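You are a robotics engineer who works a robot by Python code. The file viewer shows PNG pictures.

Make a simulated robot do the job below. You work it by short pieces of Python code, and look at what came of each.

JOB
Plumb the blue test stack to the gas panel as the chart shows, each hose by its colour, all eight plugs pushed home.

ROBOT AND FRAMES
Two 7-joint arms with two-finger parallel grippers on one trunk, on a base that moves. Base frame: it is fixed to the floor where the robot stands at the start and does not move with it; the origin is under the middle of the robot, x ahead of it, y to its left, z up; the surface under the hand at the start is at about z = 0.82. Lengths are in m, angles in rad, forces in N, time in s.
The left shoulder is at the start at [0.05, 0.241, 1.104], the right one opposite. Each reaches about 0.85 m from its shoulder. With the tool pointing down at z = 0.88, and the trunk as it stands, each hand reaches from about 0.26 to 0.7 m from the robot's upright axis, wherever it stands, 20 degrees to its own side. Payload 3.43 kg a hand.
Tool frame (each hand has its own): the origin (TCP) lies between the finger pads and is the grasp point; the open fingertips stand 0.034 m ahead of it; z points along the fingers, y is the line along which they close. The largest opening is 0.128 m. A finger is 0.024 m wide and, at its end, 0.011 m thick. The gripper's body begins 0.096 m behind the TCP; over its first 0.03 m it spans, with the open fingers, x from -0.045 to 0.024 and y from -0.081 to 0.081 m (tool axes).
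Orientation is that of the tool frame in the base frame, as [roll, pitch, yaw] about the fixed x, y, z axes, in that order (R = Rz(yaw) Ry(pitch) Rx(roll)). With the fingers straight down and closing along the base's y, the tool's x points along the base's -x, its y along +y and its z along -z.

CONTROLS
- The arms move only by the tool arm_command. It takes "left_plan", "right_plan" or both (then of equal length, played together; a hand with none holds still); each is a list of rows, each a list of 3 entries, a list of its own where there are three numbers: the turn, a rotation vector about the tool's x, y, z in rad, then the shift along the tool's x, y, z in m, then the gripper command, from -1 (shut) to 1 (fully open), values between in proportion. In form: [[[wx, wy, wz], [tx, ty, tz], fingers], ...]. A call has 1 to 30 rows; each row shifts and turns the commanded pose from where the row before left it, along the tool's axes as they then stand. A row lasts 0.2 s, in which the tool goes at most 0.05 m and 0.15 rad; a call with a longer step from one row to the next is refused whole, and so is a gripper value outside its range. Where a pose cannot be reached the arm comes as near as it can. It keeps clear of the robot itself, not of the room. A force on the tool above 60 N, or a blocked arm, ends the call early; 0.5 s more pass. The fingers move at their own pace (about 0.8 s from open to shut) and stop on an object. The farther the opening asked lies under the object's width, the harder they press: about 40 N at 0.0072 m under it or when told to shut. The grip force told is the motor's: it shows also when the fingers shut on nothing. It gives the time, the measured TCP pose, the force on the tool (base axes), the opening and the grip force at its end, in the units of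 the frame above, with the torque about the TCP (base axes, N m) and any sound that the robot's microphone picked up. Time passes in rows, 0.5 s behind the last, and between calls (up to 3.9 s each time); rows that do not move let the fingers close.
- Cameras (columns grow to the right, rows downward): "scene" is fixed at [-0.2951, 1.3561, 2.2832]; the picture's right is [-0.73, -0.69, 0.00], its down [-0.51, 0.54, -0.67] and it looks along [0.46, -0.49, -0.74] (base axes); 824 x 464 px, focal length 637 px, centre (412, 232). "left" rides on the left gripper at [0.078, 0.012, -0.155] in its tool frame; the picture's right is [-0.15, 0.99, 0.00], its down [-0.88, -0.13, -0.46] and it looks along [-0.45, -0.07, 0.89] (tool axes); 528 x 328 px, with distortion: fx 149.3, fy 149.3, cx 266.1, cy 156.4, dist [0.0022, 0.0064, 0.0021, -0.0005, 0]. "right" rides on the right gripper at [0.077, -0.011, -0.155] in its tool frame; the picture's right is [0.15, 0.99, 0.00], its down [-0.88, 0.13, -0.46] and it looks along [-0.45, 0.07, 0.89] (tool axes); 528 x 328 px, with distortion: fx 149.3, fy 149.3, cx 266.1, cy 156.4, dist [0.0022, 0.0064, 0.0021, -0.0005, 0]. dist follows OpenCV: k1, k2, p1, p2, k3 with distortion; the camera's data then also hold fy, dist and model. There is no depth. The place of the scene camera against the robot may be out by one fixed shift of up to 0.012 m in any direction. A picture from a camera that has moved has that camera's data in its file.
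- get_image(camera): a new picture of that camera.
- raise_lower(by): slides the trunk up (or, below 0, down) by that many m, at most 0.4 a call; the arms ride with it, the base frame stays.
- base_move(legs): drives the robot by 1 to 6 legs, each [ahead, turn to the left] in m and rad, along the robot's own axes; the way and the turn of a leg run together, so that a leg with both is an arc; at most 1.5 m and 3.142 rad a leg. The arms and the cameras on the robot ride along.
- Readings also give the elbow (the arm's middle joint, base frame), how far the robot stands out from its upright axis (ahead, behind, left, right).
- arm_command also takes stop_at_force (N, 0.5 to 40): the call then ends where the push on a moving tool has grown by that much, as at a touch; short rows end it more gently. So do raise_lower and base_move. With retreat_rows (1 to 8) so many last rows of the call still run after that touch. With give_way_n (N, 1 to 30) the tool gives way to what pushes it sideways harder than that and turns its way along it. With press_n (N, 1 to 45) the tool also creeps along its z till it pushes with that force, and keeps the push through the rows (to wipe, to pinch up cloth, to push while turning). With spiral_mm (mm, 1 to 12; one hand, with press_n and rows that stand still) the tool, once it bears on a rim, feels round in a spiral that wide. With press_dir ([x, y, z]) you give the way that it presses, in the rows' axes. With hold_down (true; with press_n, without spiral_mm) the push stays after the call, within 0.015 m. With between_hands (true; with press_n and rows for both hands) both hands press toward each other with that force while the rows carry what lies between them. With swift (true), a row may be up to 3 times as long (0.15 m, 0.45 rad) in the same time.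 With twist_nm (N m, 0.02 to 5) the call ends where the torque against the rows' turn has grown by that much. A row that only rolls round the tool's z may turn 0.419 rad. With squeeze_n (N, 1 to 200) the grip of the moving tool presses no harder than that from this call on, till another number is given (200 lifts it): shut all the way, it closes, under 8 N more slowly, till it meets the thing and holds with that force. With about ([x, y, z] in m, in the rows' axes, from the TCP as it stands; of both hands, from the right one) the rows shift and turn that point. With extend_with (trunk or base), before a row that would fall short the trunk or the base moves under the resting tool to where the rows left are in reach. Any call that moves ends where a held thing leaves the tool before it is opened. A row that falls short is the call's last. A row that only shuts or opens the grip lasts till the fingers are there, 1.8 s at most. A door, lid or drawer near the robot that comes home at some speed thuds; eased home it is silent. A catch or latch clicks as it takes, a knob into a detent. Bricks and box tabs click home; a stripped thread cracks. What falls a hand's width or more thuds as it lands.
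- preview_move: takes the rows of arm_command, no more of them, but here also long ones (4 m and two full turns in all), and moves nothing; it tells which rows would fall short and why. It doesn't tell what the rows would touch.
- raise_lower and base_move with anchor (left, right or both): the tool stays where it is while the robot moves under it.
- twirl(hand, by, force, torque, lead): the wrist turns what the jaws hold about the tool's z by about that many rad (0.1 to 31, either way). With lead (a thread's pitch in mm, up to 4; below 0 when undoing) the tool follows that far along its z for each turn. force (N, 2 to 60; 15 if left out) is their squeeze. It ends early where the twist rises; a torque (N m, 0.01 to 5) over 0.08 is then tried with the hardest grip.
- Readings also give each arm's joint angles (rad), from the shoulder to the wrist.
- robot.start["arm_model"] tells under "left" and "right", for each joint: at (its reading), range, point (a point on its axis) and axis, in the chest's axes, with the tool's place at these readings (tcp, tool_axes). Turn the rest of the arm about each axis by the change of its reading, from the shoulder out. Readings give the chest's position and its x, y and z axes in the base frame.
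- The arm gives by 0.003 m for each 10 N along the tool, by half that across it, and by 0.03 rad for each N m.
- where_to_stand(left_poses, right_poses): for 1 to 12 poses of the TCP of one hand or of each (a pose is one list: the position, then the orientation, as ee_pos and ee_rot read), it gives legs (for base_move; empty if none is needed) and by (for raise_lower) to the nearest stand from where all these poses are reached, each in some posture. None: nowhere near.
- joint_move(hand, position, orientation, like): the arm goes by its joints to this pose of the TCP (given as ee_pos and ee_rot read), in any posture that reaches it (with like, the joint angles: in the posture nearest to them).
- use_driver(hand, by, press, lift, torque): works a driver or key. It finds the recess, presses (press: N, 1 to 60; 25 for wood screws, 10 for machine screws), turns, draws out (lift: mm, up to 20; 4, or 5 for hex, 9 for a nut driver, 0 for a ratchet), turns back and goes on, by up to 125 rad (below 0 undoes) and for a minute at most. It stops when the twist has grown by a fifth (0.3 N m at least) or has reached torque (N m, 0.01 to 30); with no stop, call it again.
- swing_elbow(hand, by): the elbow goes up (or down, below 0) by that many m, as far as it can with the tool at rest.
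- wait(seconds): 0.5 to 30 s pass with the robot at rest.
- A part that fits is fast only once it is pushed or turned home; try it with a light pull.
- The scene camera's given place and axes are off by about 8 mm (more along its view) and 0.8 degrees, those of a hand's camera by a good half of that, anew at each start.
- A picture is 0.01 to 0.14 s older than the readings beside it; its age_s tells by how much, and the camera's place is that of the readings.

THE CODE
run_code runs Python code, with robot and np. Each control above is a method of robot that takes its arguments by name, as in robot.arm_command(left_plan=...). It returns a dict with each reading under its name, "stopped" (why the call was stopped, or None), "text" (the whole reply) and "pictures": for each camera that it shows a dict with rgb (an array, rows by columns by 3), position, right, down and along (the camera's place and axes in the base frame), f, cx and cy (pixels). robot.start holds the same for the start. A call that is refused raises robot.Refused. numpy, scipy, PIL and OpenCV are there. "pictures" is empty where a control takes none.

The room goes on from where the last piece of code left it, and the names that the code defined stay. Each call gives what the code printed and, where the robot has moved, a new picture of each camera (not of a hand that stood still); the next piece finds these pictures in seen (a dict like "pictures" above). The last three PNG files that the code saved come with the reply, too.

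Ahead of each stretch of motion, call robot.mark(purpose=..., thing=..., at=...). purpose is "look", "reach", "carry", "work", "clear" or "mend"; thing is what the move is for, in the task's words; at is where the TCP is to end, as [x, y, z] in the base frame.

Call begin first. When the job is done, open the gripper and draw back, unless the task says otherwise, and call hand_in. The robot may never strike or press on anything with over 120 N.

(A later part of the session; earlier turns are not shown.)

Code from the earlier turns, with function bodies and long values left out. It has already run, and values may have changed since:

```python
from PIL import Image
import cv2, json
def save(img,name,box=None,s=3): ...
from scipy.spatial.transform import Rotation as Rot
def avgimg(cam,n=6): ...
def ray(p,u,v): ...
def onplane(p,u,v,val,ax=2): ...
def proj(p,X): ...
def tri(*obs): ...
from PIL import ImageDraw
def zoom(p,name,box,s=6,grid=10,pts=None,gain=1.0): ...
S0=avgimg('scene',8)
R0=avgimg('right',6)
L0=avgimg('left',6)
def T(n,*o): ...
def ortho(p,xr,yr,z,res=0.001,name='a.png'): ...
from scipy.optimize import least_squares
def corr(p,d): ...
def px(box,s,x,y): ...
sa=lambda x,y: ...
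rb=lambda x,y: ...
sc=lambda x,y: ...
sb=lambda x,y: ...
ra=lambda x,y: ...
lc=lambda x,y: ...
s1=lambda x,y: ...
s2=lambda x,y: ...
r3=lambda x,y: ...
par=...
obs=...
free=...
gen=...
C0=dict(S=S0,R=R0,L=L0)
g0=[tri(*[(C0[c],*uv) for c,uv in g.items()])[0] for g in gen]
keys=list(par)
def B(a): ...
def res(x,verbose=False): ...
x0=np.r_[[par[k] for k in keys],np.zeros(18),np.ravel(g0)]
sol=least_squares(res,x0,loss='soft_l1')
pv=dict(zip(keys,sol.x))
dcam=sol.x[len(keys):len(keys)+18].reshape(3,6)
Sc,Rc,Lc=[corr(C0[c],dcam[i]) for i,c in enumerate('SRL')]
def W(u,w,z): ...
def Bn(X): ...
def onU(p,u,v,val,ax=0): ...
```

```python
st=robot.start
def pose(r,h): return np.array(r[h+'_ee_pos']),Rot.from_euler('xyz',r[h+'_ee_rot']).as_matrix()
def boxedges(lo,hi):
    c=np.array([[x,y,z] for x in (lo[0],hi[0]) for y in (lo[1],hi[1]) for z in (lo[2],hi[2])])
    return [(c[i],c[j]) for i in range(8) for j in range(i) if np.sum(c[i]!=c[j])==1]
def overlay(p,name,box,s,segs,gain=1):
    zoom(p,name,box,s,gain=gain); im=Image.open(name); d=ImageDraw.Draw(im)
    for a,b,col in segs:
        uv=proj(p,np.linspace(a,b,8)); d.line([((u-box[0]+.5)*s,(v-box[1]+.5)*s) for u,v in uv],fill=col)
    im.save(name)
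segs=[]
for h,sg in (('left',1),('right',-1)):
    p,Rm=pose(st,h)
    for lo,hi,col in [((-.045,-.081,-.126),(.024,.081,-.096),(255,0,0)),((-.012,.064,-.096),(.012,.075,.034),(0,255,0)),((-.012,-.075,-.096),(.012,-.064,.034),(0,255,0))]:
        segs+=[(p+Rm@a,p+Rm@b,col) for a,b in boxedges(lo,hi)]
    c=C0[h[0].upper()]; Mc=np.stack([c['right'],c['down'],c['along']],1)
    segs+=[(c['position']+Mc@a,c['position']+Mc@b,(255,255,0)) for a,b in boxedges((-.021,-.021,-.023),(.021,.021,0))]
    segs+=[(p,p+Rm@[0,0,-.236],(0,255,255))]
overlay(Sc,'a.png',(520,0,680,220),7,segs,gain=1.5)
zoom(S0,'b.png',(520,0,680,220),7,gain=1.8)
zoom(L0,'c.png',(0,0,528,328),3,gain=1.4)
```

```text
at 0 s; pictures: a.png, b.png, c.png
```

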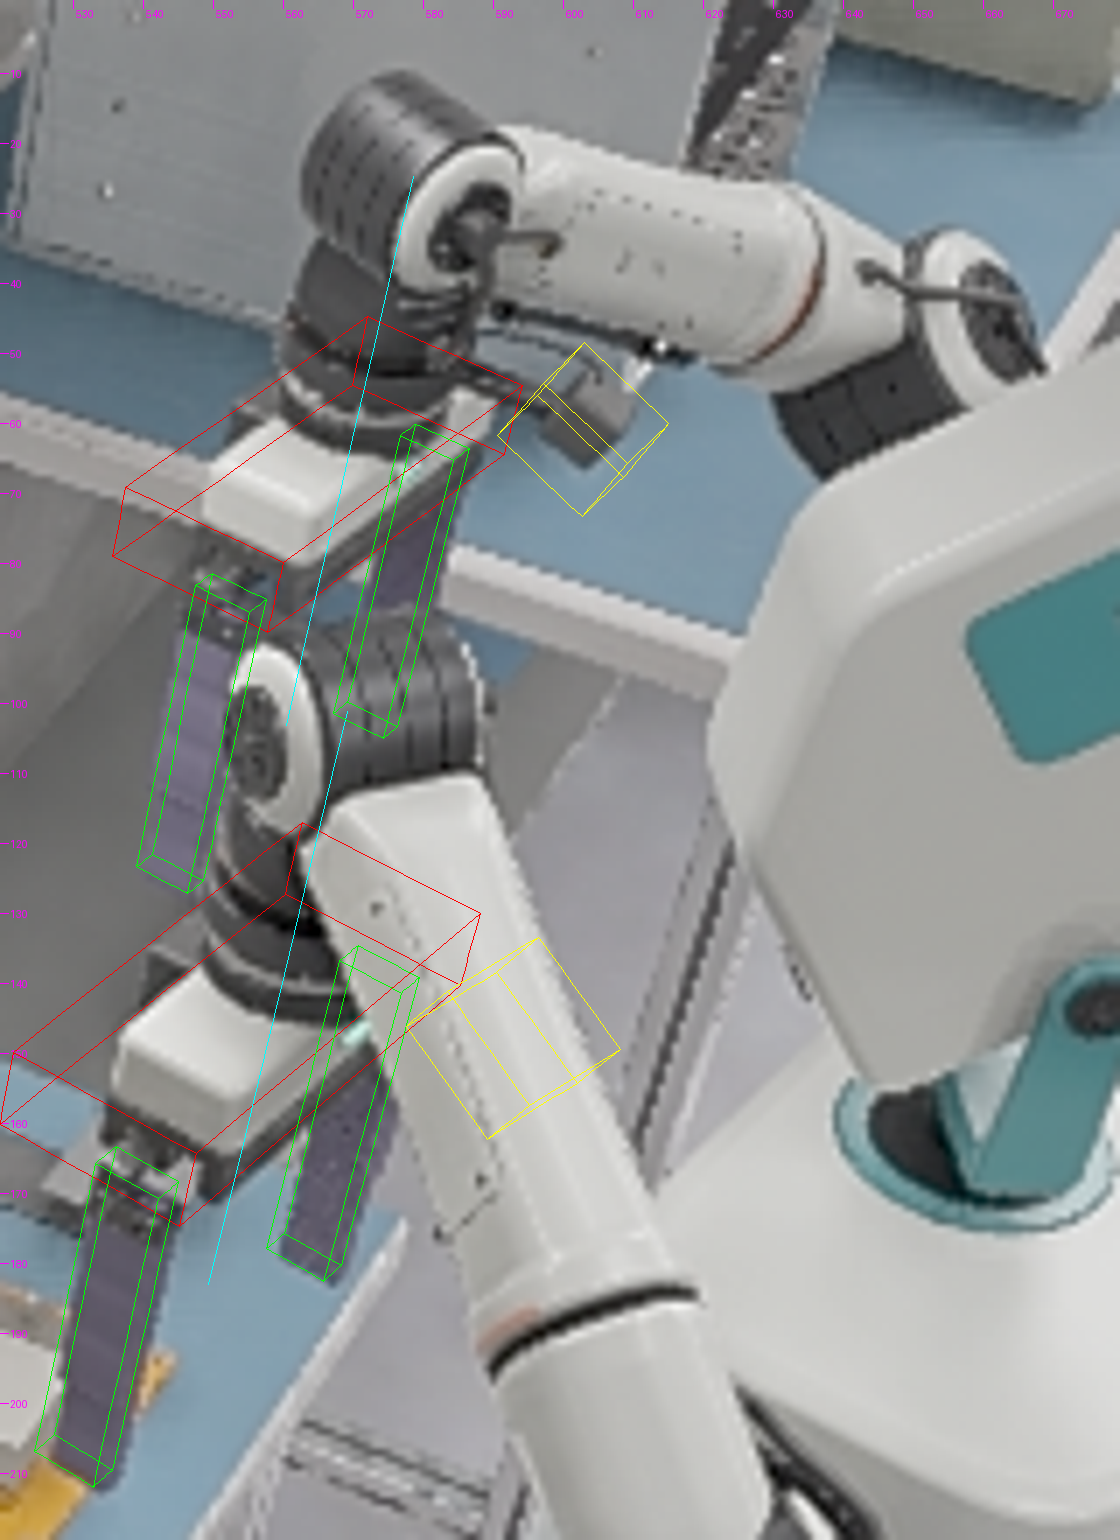

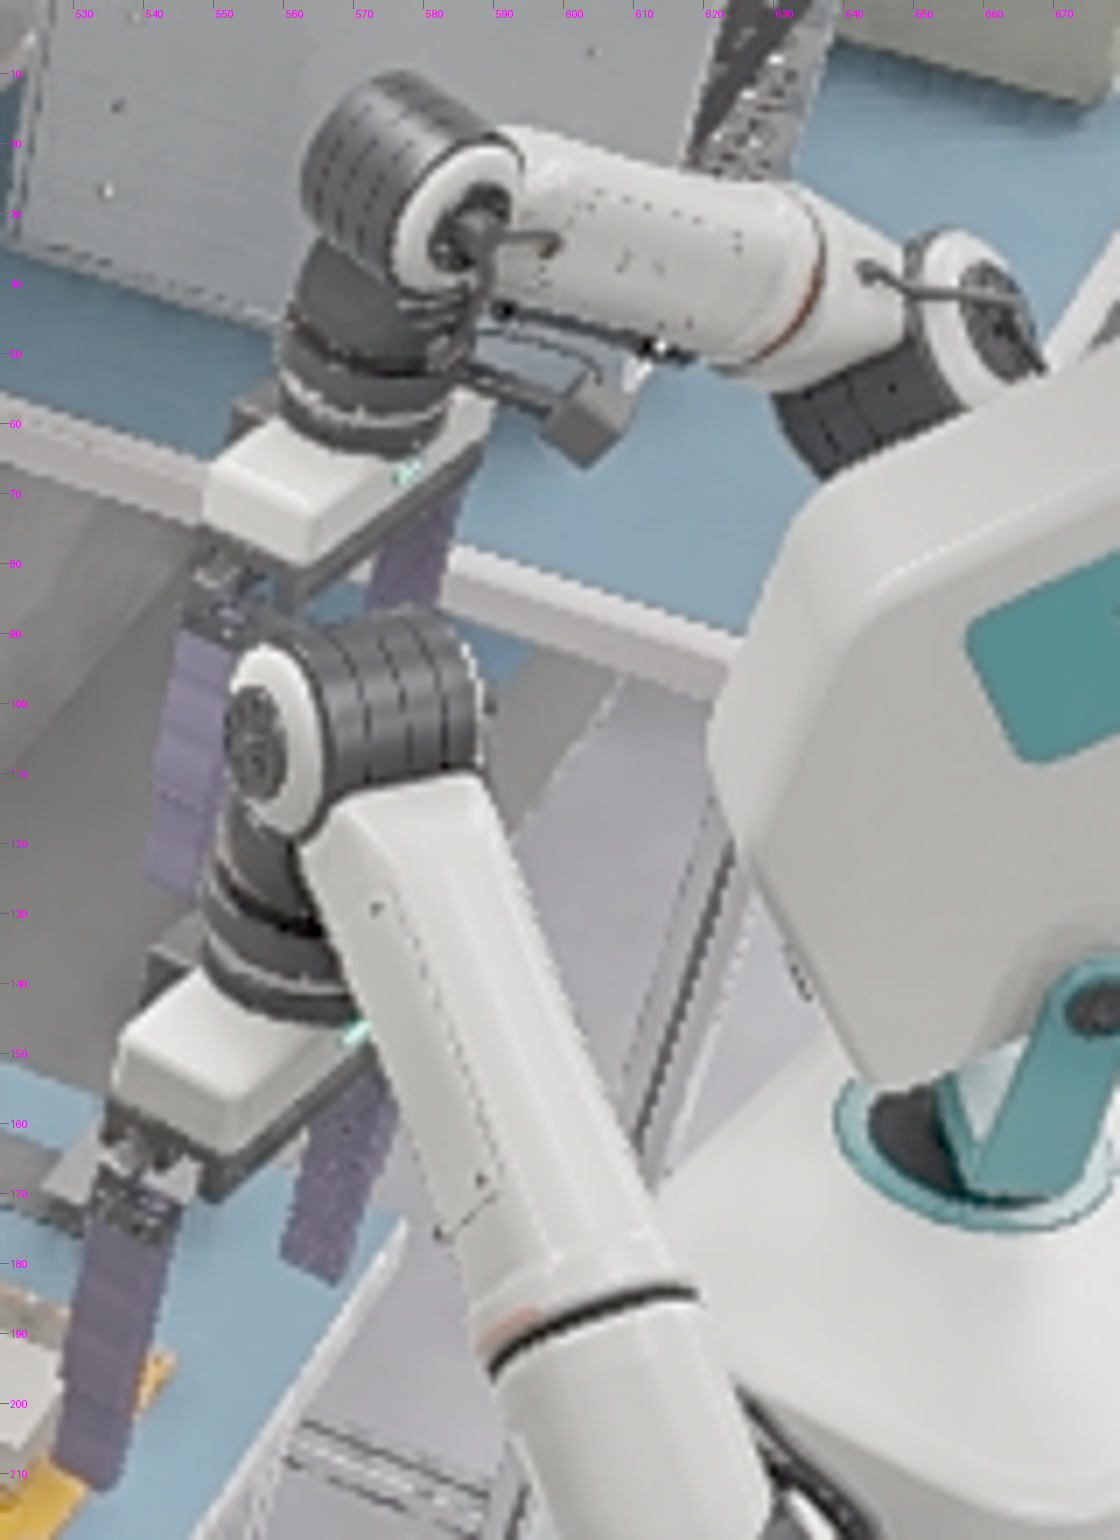

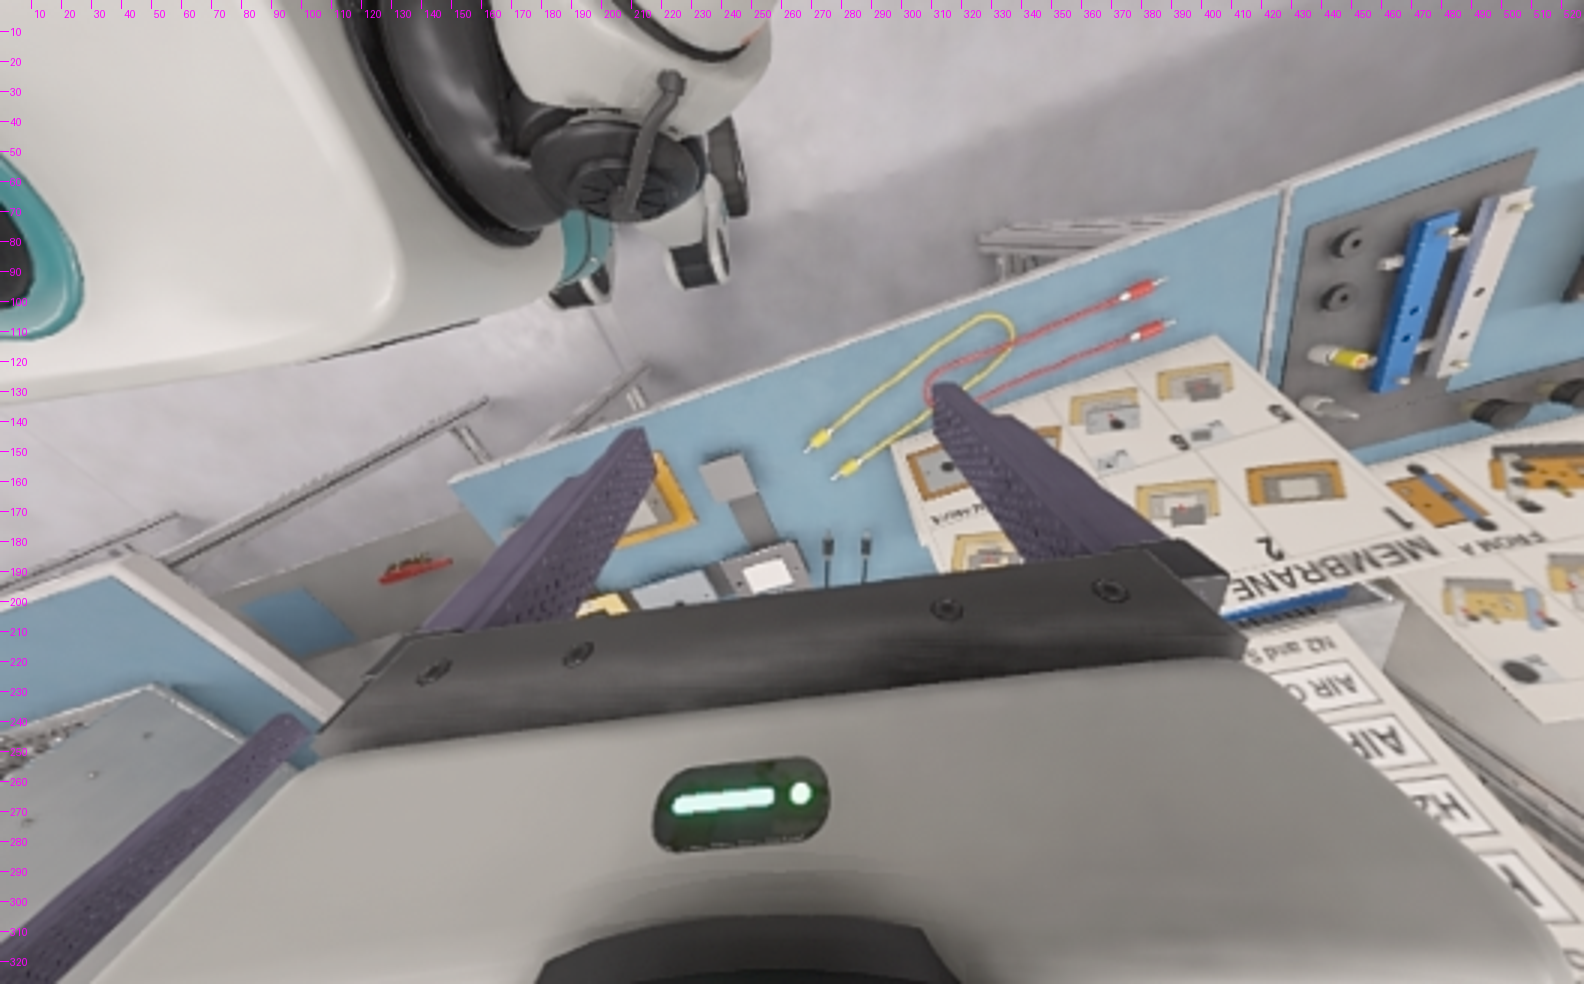

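```python
print('gusset edge',onU(Rc,*r3(645,232),0.411,1),onU(Rc,*r3(572,100),pv['zt'],2),'left gusset',onU(Sc,*s1(770,1085),pv['zt'],2))
print('vac chart BR',onU(Sc,255,375.7,pv['zt'],2),'TR',[onU(Sc,187.5,290,z,2) for z in (1.05,1.077)], 'BL?')
for n,uv in [('post1',(297,391)),('post2',(319,406)),('blue bar',(283,420)),('knob',(219,442))]:
    print(n,onU(Sc,*uv,0.87,2))
print('plugs',[(n,onU(Sc,*uv,pv['zt']+.008,2)) for n,uv in [('b1 tip',s2(705,162)),('b1 body0',s2(735,133)),('b1 body1',s2(788,90)),('b1 rear',s2(808,72)),('r2 tip',sb(433,1210)),('r2 b0',sb(458,1165)),('r2 b1',sb(493,1097)),('r2 rear',sb(508,1070))]])
ZT=0.818
def sd_box(P,lo,hi):
    lo=np.array(lo);hi=np.array(hi);q=np.abs(P-(lo+hi)/2)-(hi-lo)/2
    return np.linalg.norm(np.maximum(q,0),axis=1)+np.minimum(q.max(1),0)
def sd_slab(P,p0,p1,wr,th=0.004):
    p0=np.array(p0);p1=np.array(p1);L=np.linalg.norm(p1-p0);e=(p1-p0)/L;n=np.array([e[1],-e[0]])
    q=P[:,[0,2]]-p0
    return sd_box(np.stack([q@e,P[:,1],q@n],1),(0,wr[0],0),(L,wr[1],th))
def sd_gus(P,w):
    q=P[:,[0,2]]
    d1=(q-[0.656,0.82])@np.array([0.96,0.28]); d2=(q-[0.472,0.818])@np.array([-0.862,0.507]); d=np.maximum(d1,d2)
    dw=np.abs(P[:,1]-w)-0.003
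    return np.hypot(np.maximum(d,0),np.maximum(dw,0))+np.minimum(np.maximum(d,dw),0)
ENV=dict(table=lambda P:sd_box(P,(0.31,-0.295,0.76),(1.0,2,ZT)),
 chart=lambda P:sd_slab(P,(0.472,0.818),(0.6245,1.077),(0.325,0.748)),
 foot=lambda P:sd_box(P,(0.475,0.325,0.81),(0.662,0.748,0.822)),
 gusR=lambda P:sd_gus(P,0.411),gusL=lambda P:sd_gus(P,0.663),
 house=lambda P:sd_box(P,(0.735,0.22,0.81),(0.93,0.78,1.024)),
 pchart=lambda P:sd_slab(P,(0.738,1.024),(0.889,1.289),(0.279,0.709)),
 vchart=lambda P:sd_slab(P,(0.74,0.818),(0.892,1.077),(0.85,1.28)),
 vparts=lambda P:sd_box(P,(0.35,0.84,0.81),(0.70,1.3,0.89)),
 fixture=lambda P:sd_box(P,(0.39,-0.29,0.81),(0.70,0.16,0.87)),
 wall=lambda P:sd_box(P,(0.95,-0.3,0.8),(1.1,2,2)))
def bpts(lo,hi,st=0.008):
    g=[np.linspace(a,b,max(2,int((b-a)/st)+2)) for a,b in zip(lo,hi)]
    P=np.stack(np.meshgrid(*g,indexing='ij'),-1).reshape(-1,3)
    return P[np.any(np.isclose(P,lo)|np.isclose(P,hi),1)]
def cyl(r,z0,z1,st=0.008):
    return np.array([[r*np.cos(t),r*np.sin(t),z] for t in np.arange(0,6.28,st/r) for z in np.arange(z0,z1+1e-6,st)])
def hand_pts(h,op=0.016):
    sg=1 if h=='left' else -1; o=op/2
    return dict(fing=np.vstack([bpts((-.012,s*o if s>0 else -o-t,z0),(.012,o+t if s>0 else -o,z1)) for s in (1,-1) for t,z0,z1 in ((.012,0.0,.034),(.018,-.096,0.0))]),
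     body=np.vstack([bpts((-.024,-.07,-.145),(.024,.07,-.096)),bpts((-.045,-.035,-.145),(-.024,.035,-.10))]),
     wrist=np.vstack([cyl(.036,-.21,-.145),cyl(.047,-.27,-.205)]),
     cam=np.vstack([bpts((.064,sg*.012-.016,-.182),(.100,sg*.012+.016,-.147)),bpts((.03,-.012,-.185),(.07,.012,-.16))]))
HP={h:hand_pts(h) for h in ('left','right')}
def clear(h,p,Rm,hp=None,skip=()):
    out=[]
    for k,Pt in (hp or HP[h]).items():
        Q=Pt@Rm.T+p
        for e,f in ENV.items():
            if (k,e) not in skip: out.append((float(f(Q).min()),k,e))
    return sorted(out)
def Rins(th,ph,flip=False):
    d=np.array([-np.sin(th),np.cos(th)*np.sin(ph),np.cos(th)*np.cos(ph)]); z=-d
    x=np.array([-1.,0,0]); x=x-z*(x@z); x/=np.linalg.norm(x)
    if flip: x=-x
    return np.stack([x,np.cross(z,x),z],1)
SK=dict(H2IN=(0.704,0.941),AIRIN=(0.608,0.941),SL=(0.704,0.8655),SR=(0.608,0.8655),H2=(0.439,0.941),AIR=(0.278,0.941),DRAIN=(0.439,0.8655),VENT=(0.359,0.8655))
for n,(w,z) in SK.items():
    h='left' if w>0.5 else 'right'; L=[]
    for th in range(-10,41,5):
        for ph in range(0,80,5):
            Rm=Rins(np.radians(th),np.radians(ph)*(1 if h=='left' else -1))
            c=min(clear(h,np.array([u,w,z])-Rm[:,2]*0.026,Rm,skip=[('fing','house')])[0] for u in (0.707,0.682))
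            L.append((round(c[0],3),th,ph,c[1],c[2]))
    L.sort(reverse=True); print(n,L[:5])
```

```text
gusset edge [0.6309 0.411  0.8907] [0.5855 0.4083 0.8154] left gusset [0.6496 0.6644 0.8154]
vac chart BR [0.741  0.8717 0.8154] TR [array([0.9081, 0.8607, 1.05  ]), array([0.888 , 0.8723, 1.077 ])] BL?
post1 [0.5994 0.8705 0.87  ]
post2 [0.5305 0.8747 0.87  ]
blue bar [0.5813 0.9472 0.87  ]
knob [0.6722 1.0651 0.87  ]
plugs [('b1 tip', array([0.8286, 0.0498, 0.8234])), ('b1 body0', array([0.8276, 0.0323, 0.8234])), ('b1 body1', array([0.8236, 0.0044, 0.8234])), ('b1 rear', array([ 0.8226, -0.0069,  0.8234])), ('r2 tip', array([0.3771, 0.6888, 0.8234])), ('r2 b0', array([0.3784, 0.6709, 0.8234])), ('r2 b1', array([0.3812, 0.644 , 0.8234])), ('r2 rear', array([0.382 , 0.633 , 0.8234]))]
H2IN [(0.03, 15, 65, 'body', 'chart'), (0.03, 10, 65, 'body', 'house'), (0.026, 5, 70, 'body', 'vparts'), (0.025, 10, 70, 'body', 'vparts'), (0.025, 10, 60, 'body', 'house')]
AIRIN [(0.018, 5, 5, 'body', 'chart'), (0.018, 5, 0, 'body', 'chart'), (0.017, 5, 10, 'body', 'pchart'), (0.014, 5, 15, 'body', 'pchart'), (0.011, 5, 20, 'body', 'pchart')]
SL [(0.011, 15, 40, 'body', 'chart'), (0.009, 20, 45, 'body', 'vparts'), (0.009, 15, 45, 'body', 'vparts'), (0.008, 15, 35, 'body', 'chart'), (0.007, 15, 30, 'body', 'chart')]
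SR [(0.006, 10, 70, 'body', 'house'), (0.006, 10, 65, 'body', 'house'), (0.002, 15, 70, 'cam', 'chart'), (-0.001, 20, 70, 'cam', 'chart'), (-0.001, 20, 65, 'cam', 'chart')]
H2 [(0.018, 5, 5, 'body', 'chart'), (0.018, 5, 0, 'body', 'chart'), (0.017, 5, 10, 'body', 'pchart'), (0.014, 5, 15, 'body', 'pchart'), (0.011, 5, 20, 'body', 'pchart')]
AIR [(0.06, 40, 55, 'body', 'fixture'), (0.06, 40, 50, 'fing', 'pchart'), (0.059, 35, 55, 'fing', 'pchart'), (0.058, 35, 50, 'fing', 'pchart'), (0.057, 35, 45, 'fing', 'pchart')]
DRAIN [(0.015, 15, 70, 'fing', 'gusR'), (0.012, 15, 65, 'cam', 'chart'), (0.009, 15, 75, 'body', 'table'), (0.007, 20, 75, 'body', 'table'), (0.007, 15, 60, 'cam', 'chart')]
VENT [(0.024, 30, 65, 'body', 'table'), (0.024, 30, 60, 'fing', 'table'), (0.024, 25, 60, 'fing', 'foot'), (0.024, 25, 55, 'fing', 'foot'), (0.024, 20, 50, 'fing', 'foot')]
at 0 s; pictures: none, as the robot has not moved
```

```python
def face(p,wr,zr,u,res,name,gain=1.3,B_=None):
    ws=np.arange(wr[1],wr[0],-res);zs=np.arange(zr[1],zr[0],-res)
    Z,Wd=np.meshgrid(zs,ws,indexing='ij')
    Pn=np.stack([np.full(Z.size,u),Wd.ravel(),Z.ravel()],1)@B(pv['a']).T
    uv=proj(p,Pn).reshape(Z.shape+(2,)).astype(np.float32)
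    img=cv2.remap(p['rgb'],uv[...,0],uv[...,1],cv2.INTER_LANCZOS4)
    im=Image.fromarray((255*(img/255.)**(1/gain)).astype(np.uint8));d=ImageDraw.Draw(im)
    for w in np.arange(np.ceil(wr[0]/.02)*.02,wr[1],.02): c=(wr[1]-w)/res; d.line([c,0,c,8],fill=(255,0,255)); d.text((c-10,9),'%.2f'%w,fill=(255,0,255))
    for z in np.arange(np.ceil(zr[0]/.02)*.02,zr[1],.02): r=(zr[1]-z)/res; d.line([0,r,8,r],fill=(255,0,255)); d.text((10,r-5),'%.2f'%z,fill=(255,0,255))
    im.save(name)
face(Sc,(0.2,0.8),(0.81,1.04),0.736,0.0005,'a.png')
AM=st['arm_model']
def fk(h,q):
    m=AM[h]; Rm=np.eye(3); t=np.zeros(3); pts=[];axs=[]
    for i in range(7):
        a=np.array(m['axis'][i]);a/=np.linalg.norm(a);c=np.array(m['point'][i])
        pts.append(Rm@c+t);axs.append(Rm@a)
        Ri=Rot.from_rotvec(a*(q[i]-m['at'][i])).as_matrix()
        t=Rm@(c-Ri@c)+t; Rm=Rm@Ri
    return Rm@np.array(m['tcp'])+t, Rm@np.array(m['tool_axes']).T, np.array(pts),np.array(axs)
def ik(h,p,Rt,q0,it=60,lim=True):
    rg=np.array(AM[h]['range']);q=np.array(q0,float)
    for k in range(it):
        x,Rm,pts,axs=fk(h,q)
        e=np.r_[p-x,0.3*Rot.from_matrix(Rt@Rm.T).as_rotvec()]
        if np.linalg.norm(e)<2e-4: break
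        J=np.vstack([np.cross(axs,x-pts).T,0.3*axs.T])
        for rep in range(3):
            dq=J.T@np.linalg.solve(J@J.T+1e-4*np.eye(6),e)
            bad=((q<=rg[:,0]+1e-6)&(dq<0))|((q>=rg[:,1]-1e-6)&(dq>0))
            if not bad.any(): break
            J[:,bad]=0
        q=q+dq*min(1,0.4/max(1e-9,np.abs(dq).max()))
        q=np.clip(q,rg[:,0],rg[:,1])
    return q,np.linalg.norm(e)
def Rz(a): return B(a)
def tochest(stand,p,Rm):
    c=np.array([stand[0],stand[1],stand[3]]);M=Rz(stand[2]); return M.T@(p-c),M.T@Rm
def armclear(h,q,stand):
    x,Rm,pts,axs=fk(h,q); c=np.array([stand[0],stand[1],stand[3]]);P=pts@Rz(stand[2]).T+c
    Q=np.vstack([np.linspace(P[1],P[3],12),np.linspace(P[3],P[4],5),np.linspace(P[4],P[5],10)])
    return min((float(f(Q).min())-0.045,e) for e,f in ENV.items()),P[3]
rng=np.random.default_rng(0)
def sols(h,p,Rm,stand,n=40):
    rg=np.array(AM[h]['range']);pc,Rc_=tochest(stand,p,Rm);out=[]
    for i in range(n):
        q,e=ik(h,pc,Rc_,rng.uniform(rg[:,0],rg[:,1]),40)
        if e<1e-3: out.append(q)
    return out
stand=(0.11,0.49,0,1.104)
for n,h,th,ph in [('SR','left',10,67),('DRAIN','right',15,-65)]:
    w,z=SK[n];Rm=Rins(np.radians(th),np.radians(ph));p=np.array([0.707,w,z])-Rm[:,2]*.027
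    print(n)
    for q in sorted(sols(h,p,Rm,stand),key=lambda q:(q[5]>0,q[2])):
        c,el=armclear(h,q,stand); print(np.round(q,2),round(c[0],3),c[1],np.round(el,2))
# robot body outline
for n,(u,v) in dict(pelvisFL=(606,309),pelvisRL=(665,344),pelvisRR=(709,282),trunkbotFL=(591,257),trunkbotRL=(643,290),kneeL=(534,345)).items():
    print(n,[np.round(onplane(Sc,u,v,z),3) for z in (0.45,0.6,0.7,0.8,0.9)])
```

```text
SR
[ 1.72  0.65 -2.39  1.16 -2.76 -0.95 -0.54] 0.032 vparts [0.41 0.91 1.13]
[ 1.71  0.65 -2.38  1.16 -2.78 -0.94 -0.53] 0.032 vparts [0.41 0.91 1.13]
[ 1.71  0.66 -2.37  1.16 -2.79 -0.94 -0.52] 0.032 vparts [0.41 0.91 1.12]
[ 1.7   0.67 -2.34  1.16 -2.81 -0.94 -0.51] 0.032 vparts [0.41 0.91 1.12]
[ 1.69  0.67 -2.33  1.16 -2.82 -0.94 -0.5 ] 0.032 vparts [0.41 0.91 1.12]
[ 1.68  0.68 -2.3   1.16 -2.86 -0.93 -0.49] 0.032 vparts [0.41 0.91 1.12]
[ 1.37  0.78 -1.7   1.16  2.84 -0.94 -0.16] 0.032 vparts [0.39 0.94 1.06]
[ 1.36  0.79 -1.67  1.16  2.82 -0.94 -0.15] 0.032 vparts [0.39 0.94 1.05]
[ 0.89  0.65 -0.76  1.16  2.06 -1.19  0.19] 0.016 vparts [0.37 0.91 0.95]
[ 0.87  0.63 -0.71  1.16  2.02 -1.21  0.2 ] 0.012 vparts [0.37 0.9  0.95]
[ 0.72  0.28 -0.03  1.16  1.4  -1.6   0.25] -0.027 vparts [0.37 0.82 0.89]
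[ 0.72  0.25  0.01  1.16  1.37 -1.63  0.25] -0.025 vparts [0.37 0.81 0.89]
[ 0.75  0.07  0.29  1.16  1.07 -1.8   0.18] 0.002 vparts [0.38 0.76 0.89]
[ 0.79 -0.02  0.45  1.16  0.9  -1.89  0.12] -0.01 chart [0.39 0.73 0.9 ]
[ 1.78 -0.1   2.55  1.16 -1.34 -1.64 -0.9 ] -0.001 chart [0.47 0.71 1.15]
[ 1.78 -0.09  2.57  1.16 -1.36 -1.63 -0.9 ] 0.0 chart [0.47 0.71 1.15]
[ 1.77  0.6  -2.52  1.16  0.52  0.98  2.53] 0.032 vparts [0.42 0.9  1.14]
[ 1.35  0.79 -1.66  1.16 -0.33  0.94  3.  ] 0.032 vparts [0.39 0.94 1.05]
[ 0.96  0.7  -0.91  1.16 -0.96  1.13 -3.  ] 0.028 vparts [0.37 0.92 0.97]
[ 0.89  0.65 -0.76  1.16 -1.08  1.19 -2.96] 0.016 vparts [0.37 0.91 0.96]
[ 0.72  0.29 -0.05  1.16 -1.72  1.59 -2.89] -0.029 vparts [0.37 0.82 0.89]
[ 0.72  0.2   0.09  1.16 -1.85  1.68 -2.91] -0.017 vparts [0.38 0.8  0.89]
[ 0.72  0.18  0.12  1.16 -1.89  1.7  -2.91] -0.013 vparts [0.38 0.79 0.89]
[ 0.73  0.16  0.16  1.16 -1.92  1.72 -2.92] -0.009 vparts [0.38 0.78 0.89]
DRAIN
[ 1.81  0.56 -2.46  1.37 -2.53 -0.66 -0.68] 0.052 house [0.43 0.1  1.15]
[ 1.79  0.57 -2.43  1.37 -2.58 -0.65 -0.66] 0.052 house [0.42 0.09 1.15]
[ 1.74  0.62 -2.32  1.37 -2.73 -0.62 -0.56] 0.052 house [0.42 0.08 1.14]
[ 1.69  0.65 -2.23  1.37 -2.86 -0.6  -0.48] 0.052 house [0.42 0.07 1.12]
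[ 1.46  0.74 -1.82  1.37  2.86 -0.6  -0.1 ] 0.052 house [0.4  0.05 1.07]
[ 1.2   0.74 -1.4   1.37  2.39 -0.7   0.19] 0.052 house [0.39 0.05 1.02]
[ 0.76  0.51 -0.59  1.37  1.7  -1.09  0.44] 0.003 fixture [0.36 0.11 0.92]
[ 0.67  0.34 -0.32  1.37  1.46 -1.28  0.44] -0.024 fixture [0.36 0.15 0.89]
[ 0.65  0.29 -0.24  1.37  1.4  -1.34  0.43] -0.027 fixture [0.36 0.16 0.88]
[ 0.63  0.04  0.08  1.37  1.09 -1.58  0.35] 0.003 table [0.36 0.24 0.87]
[ 0.71 -0.24  0.45  1.37  0.71 -1.81  0.17] 0.017 chart [0.37 0.31 0.89]
[ 1.85  0.5  -2.57  1.37  0.76  0.7   2.37] 0.052 house [0.43 0.11 1.17]
[ 1.72  0.63 -2.27  1.37  0.35  0.61  2.62] 0.052 house [0.42 0.08 1.13]
[ 1.59  0.7  -2.04  1.37  0.01  0.58  2.85] 0.052 house [0.41 0.06 1.1 ]
[ 1.53  0.72 -1.94  1.37 -0.13  0.59  2.94] 0.052 house [0.4  0.06 1.09]
[ 1.49  0.73 -1.88  1.37 -0.2   0.59  2.99] 0.052 house [0.4  0.06 1.08]
[ 1.48  0.73 -1.86  1.37 -0.22  0.59  3.  ] 0.052 house [0.4  0.06 1.08]
[ 1.25  0.75 -1.48  1.37 -0.67  0.67 -3.  ] 0.052 house [0.39 0.05 1.03]
[ 1.    0.69 -1.07  1.37 -1.05  0.82 -2.81] 0.052 house [0.38 0.06 0.98]
[ 0.65  0.29 -0.25  1.37 -1.74  1.33 -2.71] -0.027 fixture [0.36 0.16 0.88]
[ 0.64  0.2  -0.13  1.37 -1.85  1.43 -2.73] -0.013 fixture [0.36 0.19 0.87]
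[ 0.63  0.11 -0.01  1.37 -1.96  1.52 -2.76] 0.004 table [0.36 0.21 0.87]
[ 1.83 -0.35  2.51  1.37  2.03  1.57  2.21] 0.024 chart [0.45 0.34 1.16]
[ 1.84 -0.34  2.52  1.37  2.02  1.56  2.2 ] 0.025 chart [0.45 0.34 1.17]
[ 1.85 -0.31  2.57  1.37  1.98  1.53  2.19] 0.027 chart [0.45 0.33 1.17]
pelvisFL [array([ 0.069, -0.088,  0.45 ]), array([0.04 , 0.031, 0.6  ]), array([0.02, 0.11, 0.7 ]), array([0.   , 0.189, 0.8  ]), array([-0.019,  0.268,  0.9  ])]
pelvisRL [array([-0.152, -0.1  ,  0.45 ]), array([-0.164,  0.02 ,  0.6  ]), array([-0.171,  0.1  ,  0.7  ]), array([-0.179,  0.18 ,  0.8  ]), array([-0.186,  0.259,  0.9  ])]
pelvisRR [array([-0.143, -0.454,  0.45 ]), array([-0.155, -0.305,  0.6  ]), array([-0.163, -0.206,  0.7  ]), array([-0.171, -0.107,  0.8  ]), array([-0.179, -0.008,  0.9  ])]
trunkbotFL [array([ 0.237, -0.258,  0.45 ]), array([ 0.193, -0.126,  0.6  ]), array([ 0.164, -0.037,  0.7  ]), array([0.136, 0.051, 0.8  ]), array([0.107, 0.14 , 0.9  ])]
trunkbotRL [array([ 0.016, -0.254,  0.45 ]), array([-0.01 , -0.121,  0.6  ]), array([-0.026, -0.033,  0.7  ]), array([-0.043,  0.055,  0.8  ]), array([-0.06 ,  0.143,  0.9  ])]
kneeL [array([0.168, 0.208, 0.45 ]), array([0.131, 0.302, 0.6  ]), array([0.105, 0.365, 0.7  ]), array([0.08 , 0.428, 0.8  ]), array([0.055, 0.491, 0.9  ])]
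at 0 s; pictures: a.png
```

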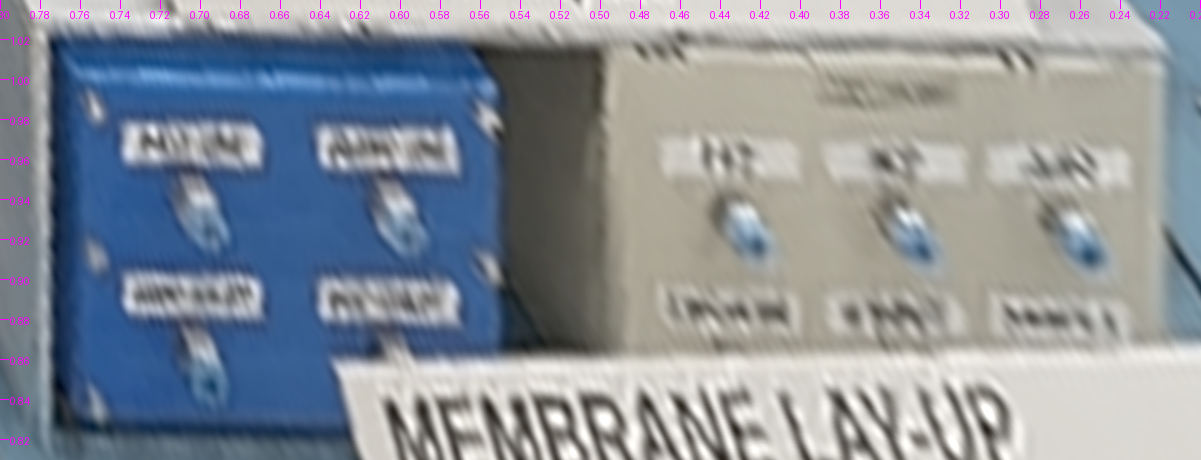

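```python
r=robot.preview_move(left_plan=[[[0,0,0],[-0.1,0,0.2],1]])
print(r['text']); print({k:v for k,v in r.items() if k not in('text','pictures')})
print('bench leg',onU(Sc,527,316,0,2),'other',onU(Sc,586,243,0,2))
def Rpick(tipdir,th=0.0):
    t=np.array([np.cos(tipdir),np.sin(tipdir),0]); d=np.array([0,0,1.])*np.cos(th)-t*np.sin(th); z=-d
    x=-t-z*(-t@z); x/=np.linalg.norm(x); return np.stack([x,np.cross(z,x),z],1)
def flipsols(h,p,Rm,stand):
    out=[];pc,Rc_=tochest(stand,p,Rm)
    for q3 in np.linspace(-2.2,0.3,8):
      for q7 in (-2,0,2):
        q,e=ik(h,pc,Rc_,[1.0,0.7,q3,1.2,2.0,-1.2,q7],40)
        if e<1e-3 and q[5]<0 and q[4]>0:
            rg=np.array(AM[h]['range']);m=np.min(np.minimum(q-rg[:,0],rg[:,1]-q)); c,el=armclear(h,q,stand)
            out.append((min(m/0.3,c[0]/0.04),q,m,c,el))
    return max(out,key=lambda o:o[0]) if out else None
D=np.radians
def ins(n,th,ph,u=0.707):
    w,z=SK[n];Rm=Rins(D(th),D(ph));return np.array([u,w,z])-Rm[:,2]*.027,Rm
def pk(u,w,d,th):
    Rm=Rpick(D(d),D(th));return np.array([u,w,0.826])-Rm[:,2]*.027,Rm
tasks=dict(left=dict(y1=pk(.487,.262,-70,10),y2=pk(.43,.237,-70,10),k1=pk(.608,.191,168,15),r1=pk(.434,.668,93,10),r2=pk(.38,.657,93,10),
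  slot0=(np.array([.68,.3,1.03]),Rins(D(10),0)),slot1=(np.array([.68,.75,1.03]),Rins(D(10),0)),SR=ins('SR',10,67),SL=ins('SL',15,40),H2IN=ins('H2IN',10,40),H2=ins('H2',5,0),AIRIN=ins('AIRIN',5,0)),
 right=dict(k1=pk(.608,.191,168,15),y2=pk(.43,.237,-70,15),b2=pk(.766,.023,85,5),b1=pk(.825,.018,85,5),DRAIN=ins('DRAIN',15,-67),VENT=ins('VENT',20,-55),AIR=ins('AIR',15,-40),AIRIN=ins('AIRIN',5,0),H2=ins('H2',5,0)))
for h,stands in (('left',[(0.12,0.42,D(-25),1.104),(0.12,0.42,D(-25),1.19)]),('right',[(0.12,0.42,D(20),1.104),(0.12,0.42,D(20),1.19)])):
  for sd in stands:
    print(h,sd)
    for n,(p,Rm) in tasks[h].items():
        o=flipsols(h,p,Rm,sd); print('  ',n,None if o is None else (np.round(o[1],2),round(o[2],2),round(o[3][0],3),o[3][1],np.round(o[4],2)))
```

```text
every row is in reach
{'stopped': None, 'every row is in reach': ''}
bench leg [ 0.3444 -0.2512  0.    ] other [ 0.2744 -0.7888  0.    ]
left (0.12, 0.42, np.float64(-0.4363323129985824), 1.104)
   y1 (array([ 1.94,  0.31, -2.02,  1.96,  1.66, -1.02,  0.8 ]), np.float64(0.54), 0.079, 'chart', array([0.56, 0.57, 1.21]))
   y2 (array([ 1.91,  0.17, -1.94,  1.98,  1.62, -1.06,  0.99]), np.float64(0.54), 0.096, 'chart', array([0.55, 0.52, 1.2 ]))
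   k1 (array([ 1.65, -0.17, -2.04,  0.51,  2.23, -1.59, -2.31]), np.float64(0.24), -0.004, 'chart', array([0.51, 0.43, 1.12]))
   r1 None
   r2 None
   slot0 (array([ 2.1 ,  0.34, -1.91,  1.28,  1.92, -1.54,  1.29]), np.float64(0.47), 0.059, 'gusR', array([0.54, 0.58, 1.25]))
   slot1 (array([ 0.37,  1.73,  0.  ,  1.73,  1.69, -1.77,  0.58]), np.float64(0.24), 0.089, 'gusL', array([0.4 , 0.89, 1.16]))
   SR (array([-0.48,  1.25,  0.38,  1.49,  2.5 , -1.12, -0.04]), np.float64(0.37), 0.032, 'vparts', array([0.37, 0.9 , 1.01]))
   SL (array([ 1.64,  1.82, -1.76,  1.62,  2.22, -1.07,  0.12]), np.float64(0.65), 0.076, 'chart', array([0.34, 0.92, 1.1 ]))
   H2IN (array([ 1.61,  1.75, -1.49,  1.52,  2.2 , -1.36,  0.24]), np.float64(0.65), 0.096, 'chart', array([0.37, 0.91, 1.1 ]))
   H2 (array([ 2.15,  0.71, -2.12,  1.55,  1.93, -1.41,  1.13]), np.float64(0.45), 0.062, 'gusL', array([0.54, 0.7 , 1.23]))
   AIRIN (array([-0.47,  2.17,  0.38,  1.72,  2.02, -1.29,  0.8 ]), np.float64(0.39), 0.035, 'gusL', array([0.46, 0.8 , 1.26]))
left (0.12, 0.42, np.float64(-0.4363323129985824), 1.19)
   y1 (array([ 1.68,  0.3 , -2.04,  1.9 ,  1.39, -1.01,  0.87]), np.float64(0.53), 0.074, 'gusR', array([0.57, 0.56, 1.21]))
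   y2 (array([ 1.66,  0.15, -2.  ,  1.92,  1.35, -1.05,  1.05]), np.float64(0.55), 0.089, 'gusR', array([0.56, 0.51, 1.21]))
   k1 (array([ 1.44, -0.27, -2.06,  0.27,  2.15, -1.53, -2.42]), np.float64(0.14), 0.015, 'chart', array([0.49, 0.41, 1.14]))
   r1 None
   r2 None
   slot0 (array([ 1.98,  0.37, -1.97,  1.39,  1.82, -1.38,  1.38]), np.float64(0.59), 0.062, 'gusR', array([0.56, 0.59, 1.3 ]))
   slot1 (array([ 0.41,  1.89, -0.42,  1.84,  1.76, -1.35,  0.58]), np.float64(0.66), 0.092, 'gusL', array([0.38, 0.89, 1.28]))
   SR (array([-0.23,  1.15,  0.03,  1.31,  2.49, -1.12, -0.24]), np.float64(0.37), 0.032, 'vparts', array([0.38, 0.88, 1.06]))
   SL (array([-0.49,  1.08,  0.59,  1.54,  1.8 , -1.24,  0.13]), np.float64(0.66), 0.076, 'chart', array([0.34, 0.89, 1.06]))
   H2IN (array([ 1.73,  1.75, -1.85,  1.51,  2.24, -1.16,  0.08]), np.float64(0.62), 0.097, 'chart', array([0.37, 0.91, 1.18]))
   H2 (array([ 1.93,  0.76, -2.05,  1.6 ,  1.75, -1.31,  1.21]), np.float64(0.51), 0.062, 'gusL', array([0.56, 0.7 , 1.27]))
   AIRIN (array([ 2.05,  1.24, -2.11,  1.77,  1.63, -1.4 ,  0.93]), np.float64(0.45), 0.039, 'gusL', array([0.49, 0.83, 1.23]))
right (0.12, 0.42, np.float64(0.3490658503988659), 1.104)
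   k1 (array([ 1.67,  1.27, -1.77,  1.73,  1.81, -1.61, -2.14]), np.float64(0.4), 0.048, 'house', array([ 0.45, -0.02,  1.11]))
   y2 None
   b2 (array([ 1.81,  1.2 , -2.02,  0.99,  1.86, -1.41, -1.39]), np.float64(0.54), 0.141, 'wall', array([ 0.47, -0.01,  1.13]))
   b1 None
   DRAIN (array([ 0.84,  1.18, -1.12,  1.79,  2.25, -0.42,  0.38]), np.float64(0.62), 0.052, 'house', array([ 0.44, -0.02,  1.02]))
   VENT (array([ 1.01,  1.41, -1.27,  1.92,  1.99, -0.45,  0.63]), np.float64(0.6), 0.089, 'house', array([ 0.41, -0.05,  1.07]))
   AIR (array([ 0.48,  1.27, -0.18,  1.84,  1.73, -1.29,  0.79]), np.float64(0.68), 0.114, 'fixture', array([ 0.41, -0.05,  1.03]))
   AIRIN (array([ 1.74, -0.11, -1.55,  0.56,  1.58, -1.67,  1.02]), np.float64(0.29), 0.043, 'gusR', array([0.51, 0.36, 1.16]))
   H2 (array([ 1.97,  0.5 , -1.89,  1.35,  1.85, -1.5 ,  1.14]), np.float64(0.51), 0.066, 'gusR', array([0.54, 0.17, 1.21]))
right (0.12, 0.42, np.float64(0.3490658503988659), 1.19)
   k1 (array([ 1.21,  1.23, -1.46,  1.66,  1.65, -1.49, -2.17]), np.float64(0.51), 0.048, 'house', array([ 0.46, -0.02,  1.15]))
   y2 None
   b2 (array([ 1.45,  1.17, -1.78,  0.91,  1.82, -1.27, -1.43]), np.float64(0.73), 0.141, 'wall', array([ 0.47, -0.  ,  1.17]))
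   b1 None
   DRAIN (array([ 0.48,  1.  , -0.83,  1.62,  2.18, -0.49,  0.18]), np.float64(0.68), 0.052, 'house', array([0.43, 0.01, 1.04]))
   VENT (array([ 0.74,  1.3 , -1.19,  1.79,  2.12, -0.34,  0.34]), np.float64(0.73), 0.089, 'house', array([ 0.42, -0.04,  1.12]))
   AIR (array([ 0.21,  1.03,  0.03,  1.83,  1.51, -1.31,  0.68]), np.float64(0.69), 0.124, 'fixture', array([ 0.39, -0.02,  1.04]))
   AIRIN (array([ 1.6 , -0.06, -1.6 ,  0.67,  1.54, -1.54,  1.08]), np.float64(0.34), 0.047, 'gusR', array([0.53, 0.35, 1.2 ]))
   H2 (array([ 1.88,  0.5 , -2.02,  1.41,  1.81, -1.3 ,  1.18]), np.float64(0.55), 0.072, 'gusR', array([0.55, 0.18, 1.27]))
at 0 s; pictures: scene
```

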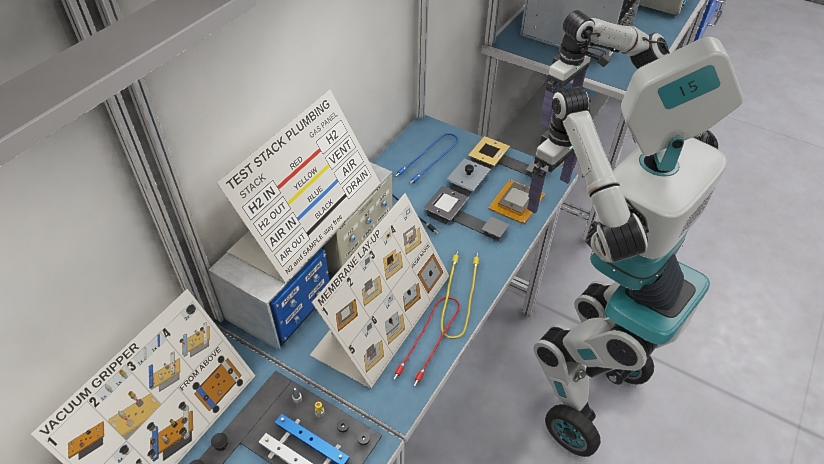

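```python
def standof(r):
    c=Bn(r['chest position']); ax=np.array(r['chest axes'])
    return (c[0],c[1],r['robot x, y, heading'][2]-pv['a'],c[2])
def jpath(h,q0,q1,n=21):
    Ps=[fk(h,q0+(q1-q0)*t) for t in np.linspace(0,1,n)]
    X=np.array([p[0] for p in Ps]);a,b=X[0],X[-1]
    t=np.clip((X-a)@(b-a)/((b-a)@(b-a)),0,1); dev=np.linalg.norm(X-a-np.outer(t,b-a),axis=1)
    return dev.max(),min(a[2],b[2])-X[:,2].min(),X
standL=(0.12,0.385,D(-25),1.19)
qL0=np.array(st['left_joint angles']);qR0=np.array(st['right_joint angles'])
def allflip(h,pc,Rc_):
    out=[]
    for q3 in np.linspace(-2.4,0.6,11):
      for q1 in (0.3,1.0,2.0):
        q,e=ik(h,pc,Rc_,[q1,0.7,q3,1.4,2.0,-1.2,0.5],50)
        if e<1e-3 and q[5]<0 and q[4]>0: out.append(q)
    return out
p,Rm=pk(.487,.262,-70,10); pc,Rc_=tochest(standL,p+[0,0,0.25],Rm); print(pc)
for q in sorted(allflip('left',pc,Rc_),key=lambda q:q[2])[::2]:
    d,s,X=jpath('left',qL0,q); print(np.round(q,2),round(d,3),round(s,3),np.round(fk('left',q)[2][3],2))
print()
pc,Rc_=np.array([0.40,-0.30,0.0]),Rpick(0,D(10))
for q in sorted(allflip('right',pc,Rc_),key=lambda q:q[2])[::2]:
    d,s,X=jpath('right',qR0,q); print(np.round(q,2),round(d,3),round(s,3),np.round(fk('right',q)[2][3],2))
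```

```text
[ 0.3813  0.0469 -0.0874]
[ 2.38  0.43 -1.97  1.96  2.16 -1.18  0.53] 0.344 0.0 [0.26 0.35 0.2 ]
[ 2.18  0.49 -1.75  1.96  2.01 -1.35  0.63] 0.348 0.0 [0.28 0.37 0.16]
[ 2.07  0.5  -1.63  1.96  1.94 -1.44  0.67] 0.351 0.0 [0.3  0.37 0.14]
[ 1.96  0.5  -1.51  1.96  1.87 -1.53  0.7 ] 0.355 0.0 [0.31 0.37 0.11]
[ 1.92  0.49 -1.46  1.96  1.85 -1.57  0.71] 0.356 0.0 [0.31 0.37 0.1 ]
[ 1.83  0.48 -1.37  1.96  1.8  -1.65  0.73] 0.36 0.0 [0.32 0.37 0.08]
[ 1.74  0.46 -1.27  1.96  1.74 -1.73  0.75] 0.364 0.0 [0.33 0.36 0.05]
[ 1.69  0.44 -1.2   1.96  1.71 -1.79  0.76] 0.366 0.0 [0.34 0.36 0.04]
[ 1.63  0.42 -1.14  1.96  1.67 -1.84  0.77] 0.369 0.0 [0.34 0.35 0.03]
[ 1.58  0.4  -1.09  1.96  1.64 -1.89  0.77] 0.372 0.0 [0.34 0.35 0.01]
[ 1.53  0.38 -1.03  1.96  1.61 -1.94  0.77] 0.374 0.0 [ 0.34  0.34 -0.  ]
[ 1.51  0.36 -1.01  1.96  1.6  -1.97  0.77] 0.375 0.0 [ 0.35  0.34 -0.01]
[ 1.49  0.35 -0.98  1.96  1.58 -2.    0.77] 0.377 0.0 [ 0.35  0.33 -0.01]
[ 1.48  0.34 -0.98  1.96  1.57 -2.    0.77] 0.377 0.0 [ 0.35  0.33 -0.02]
[ 1.48  0.34 -0.97  1.96  1.57 -2.01  0.77] 0.377 0.0 [ 0.35  0.33 -0.02]
[ 1.48  0.34 -0.97  1.96  1.57 -2.01  0.77] 0.377 0.0 [ 0.35  0.33 -0.02]
[ 1.48  0.34 -0.97  1.96  1.57 -2.01  0.77] 0.377 0.0 [ 0.35  0.33 -0.02]

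[ 2.79  0.95 -2.31  1.89  2.13 -1.59  0.72] 0.312 0.0 [ 0.13 -0.49  0.18]
[ 2.57  1.03 -2.02  1.88  2.04 -1.72  0.79] 0.321 0.0 [ 0.15 -0.5   0.14]
[ 2.31  1.07 -1.69  1.89  1.95 -1.84  0.85] 0.327 0.0 [ 0.17 -0.5   0.11]
[ 2.28  1.07 -1.65  1.88  1.94 -1.86  0.86] 0.328 0.0 [ 0.18 -0.5   0.11]
[ 2.12  1.07 -1.45  1.88  1.9  -1.93  0.89] 0.332 0.0 [ 0.19 -0.5   0.09]
[ 2.01  1.06 -1.31  1.89  1.86 -1.99  0.91] 0.335 0.0 [ 0.2  -0.5   0.08]
[ 2.    1.06 -1.3   1.89  1.86 -1.99  0.91] 0.335 0.0 [ 0.2  -0.5   0.08]
[ 1.98  1.06 -1.28  1.89  1.86 -2.    0.91] 0.335 0.0 [ 0.2  -0.5   0.07]
[ 1.98  1.06 -1.27  1.89  1.86 -2.    0.91] 0.335 0.0 [ 0.2  -0.5   0.07]
[ 1.98  1.06 -1.27  1.89  1.86 -2.    0.91] 0.335 0.0 [ 0.2  -0.5   0.07]
[ 1.98  1.05 -1.27  1.88  1.85 -2.    0.91] 0.335 0.0 [ 0.2  -0.5   0.07]
[ 1.97  1.05 -1.27  1.89  1.85 -2.    0.91] 0.336 0.0 [ 0.2  -0.5   0.07]
[ 1.97  1.05 -1.27  1.88  1.85 -2.01  0.91] 0.336 0.0 [ 0.2  -0.5   0.07]
[ 1.97  1.05 -1.26  1.88  1.85 -2.01  0.91] 0.336 0.0 [ 0.2  -0.5   0.07]
[ 1.97  1.05 -1.26  1.88  1.85 -2.01  0.91] 0.336 0.0 [ 0.2  -0.5   0.07]
[ 1.97  1.05 -1.26  1.88  1.85 -2.01  0.91] 0.336 0.0 [ 0.2  -0.5   0.07]
[-0.16  2.34  0.54  1.88  2.28 -1.43  0.6 ] 0.399 0.0 [ 0.1  -0.46  0.22]
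at 0 s; pictures: none, as the robot has not moved
```

```python
LAST={}
def brief(r,hs=('left','right'),txt=False):
    global LAST
    LAST=r
    if r.get('stopped'): print('STOPPED:',r['stopped'])
    known=('time_s','left_','right_','trunk travel','robot x','stands out','chest ')
    for l in r['text'].split('\n'):
        if txt or not l.startswith(known): print('|',l)
    print('t',r['time_s'],'stand',np.round(standof(r),4))
    for h in hs:
        if h+'_ee_pos' not in r: continue
        p,Rm=pose(r,h)
        print(h,'p',Bn(p),'F',np.round(Bn(r[h+'_contact_force']),1),'M',np.round(Bn(r[h+'_moment']),2),'w',r[h+'_gripper_width'],'g',r[h+'_grasp_force'],'q',np.round(r[h+'_joint angles'],2),'el',np.round(Bn(r[h+'_elbow']),3))
def eul(Rm): return [float(v) for v in Rot.from_matrix(Rm).as_euler('xyz')]
def fl(v): return [float(x) for x in v]
def chest2base(r,pc,Rc_):
    A=np.array(r['chest axes']).T; return np.array(r['chest position'])+A@pc,A@Rc_
def jmove_q(h,q):
    pc,Rc_,_,_=fk(h,q); p,Rm=chest2base(LAST,pc,Rc_)
    U,_,Vt=np.linalg.svd(Rm)
    return robot.joint_move(hand=h,position=fl(p),orientation=eul(U@Vt),like=fl(q))
pcR,RcR=np.array([0.40,-0.30,-0.01]),Rpick(D(25),D(15))
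qR1,e=ik('right',pcR,RcR,[2.57,1.03,-2.02,1.88,2.04,-1.72,0.79]);print(qR1,e)
robot.mark(purpose='reach',thing='black hose',at=[0.40,-0.30,1.18])
r=robot.raise_lower(by=0.085); brief(r)
try:
    r=jmove_q('right',qR1); brief(r)
except robot.Refused as ex: print('refused',ex)
```

```text
[ 2.5334  1.153  -1.9638  1.9479  2.0125 -1.6496  0.352 ] 4.864056975413895e-07
t 1.6 stand [-0.     -0.0007 -0.2076  1.1895]
left p [0.2646 0.2632 1.3263] F [-0.4 -0.1  0.4] M [ 0.01  0.03 -0.03] w 0.1279 g 0.0 q [ 0.41  2.44  0.42  1.8  -0.44  2.01 -2.62] el [0.06  0.433 1.418]
right p [ 0.3664 -0.0676  1.3108] F [1.1 0.2 0. ] M [0.04 0.02 0.03] w 0.128 g 0.1 q [ 2.35  0.05 -1.47  1.08 -0.89  2.01 -1.91] el [ 0.214 -0.289  1.412]
t 7.0 stand [-0.0002 -0.0007 -0.2076  1.1892]
left p [0.2643 0.2632 1.3267] F [-0.5  0.1  0.4] M [-0.01 -0.01  0.  ] w 0.1279 g 0.1 q [ 0.41  2.44  0.42  1.8  -0.44  2.01 -2.62] el [0.061 0.432 1.418]
right p [ 0.3295 -0.3767  1.1784] F [-0.5  0.2 -0.9] M [ 0.02  0.03 -0.03] w 0.128 g 0.1 q [ 2.53  1.15 -1.96  1.95  2.01 -1.65  0.35] el [ 0.028 -0.534  1.3  ]
at 7 s; pictures: scene, right, left
```

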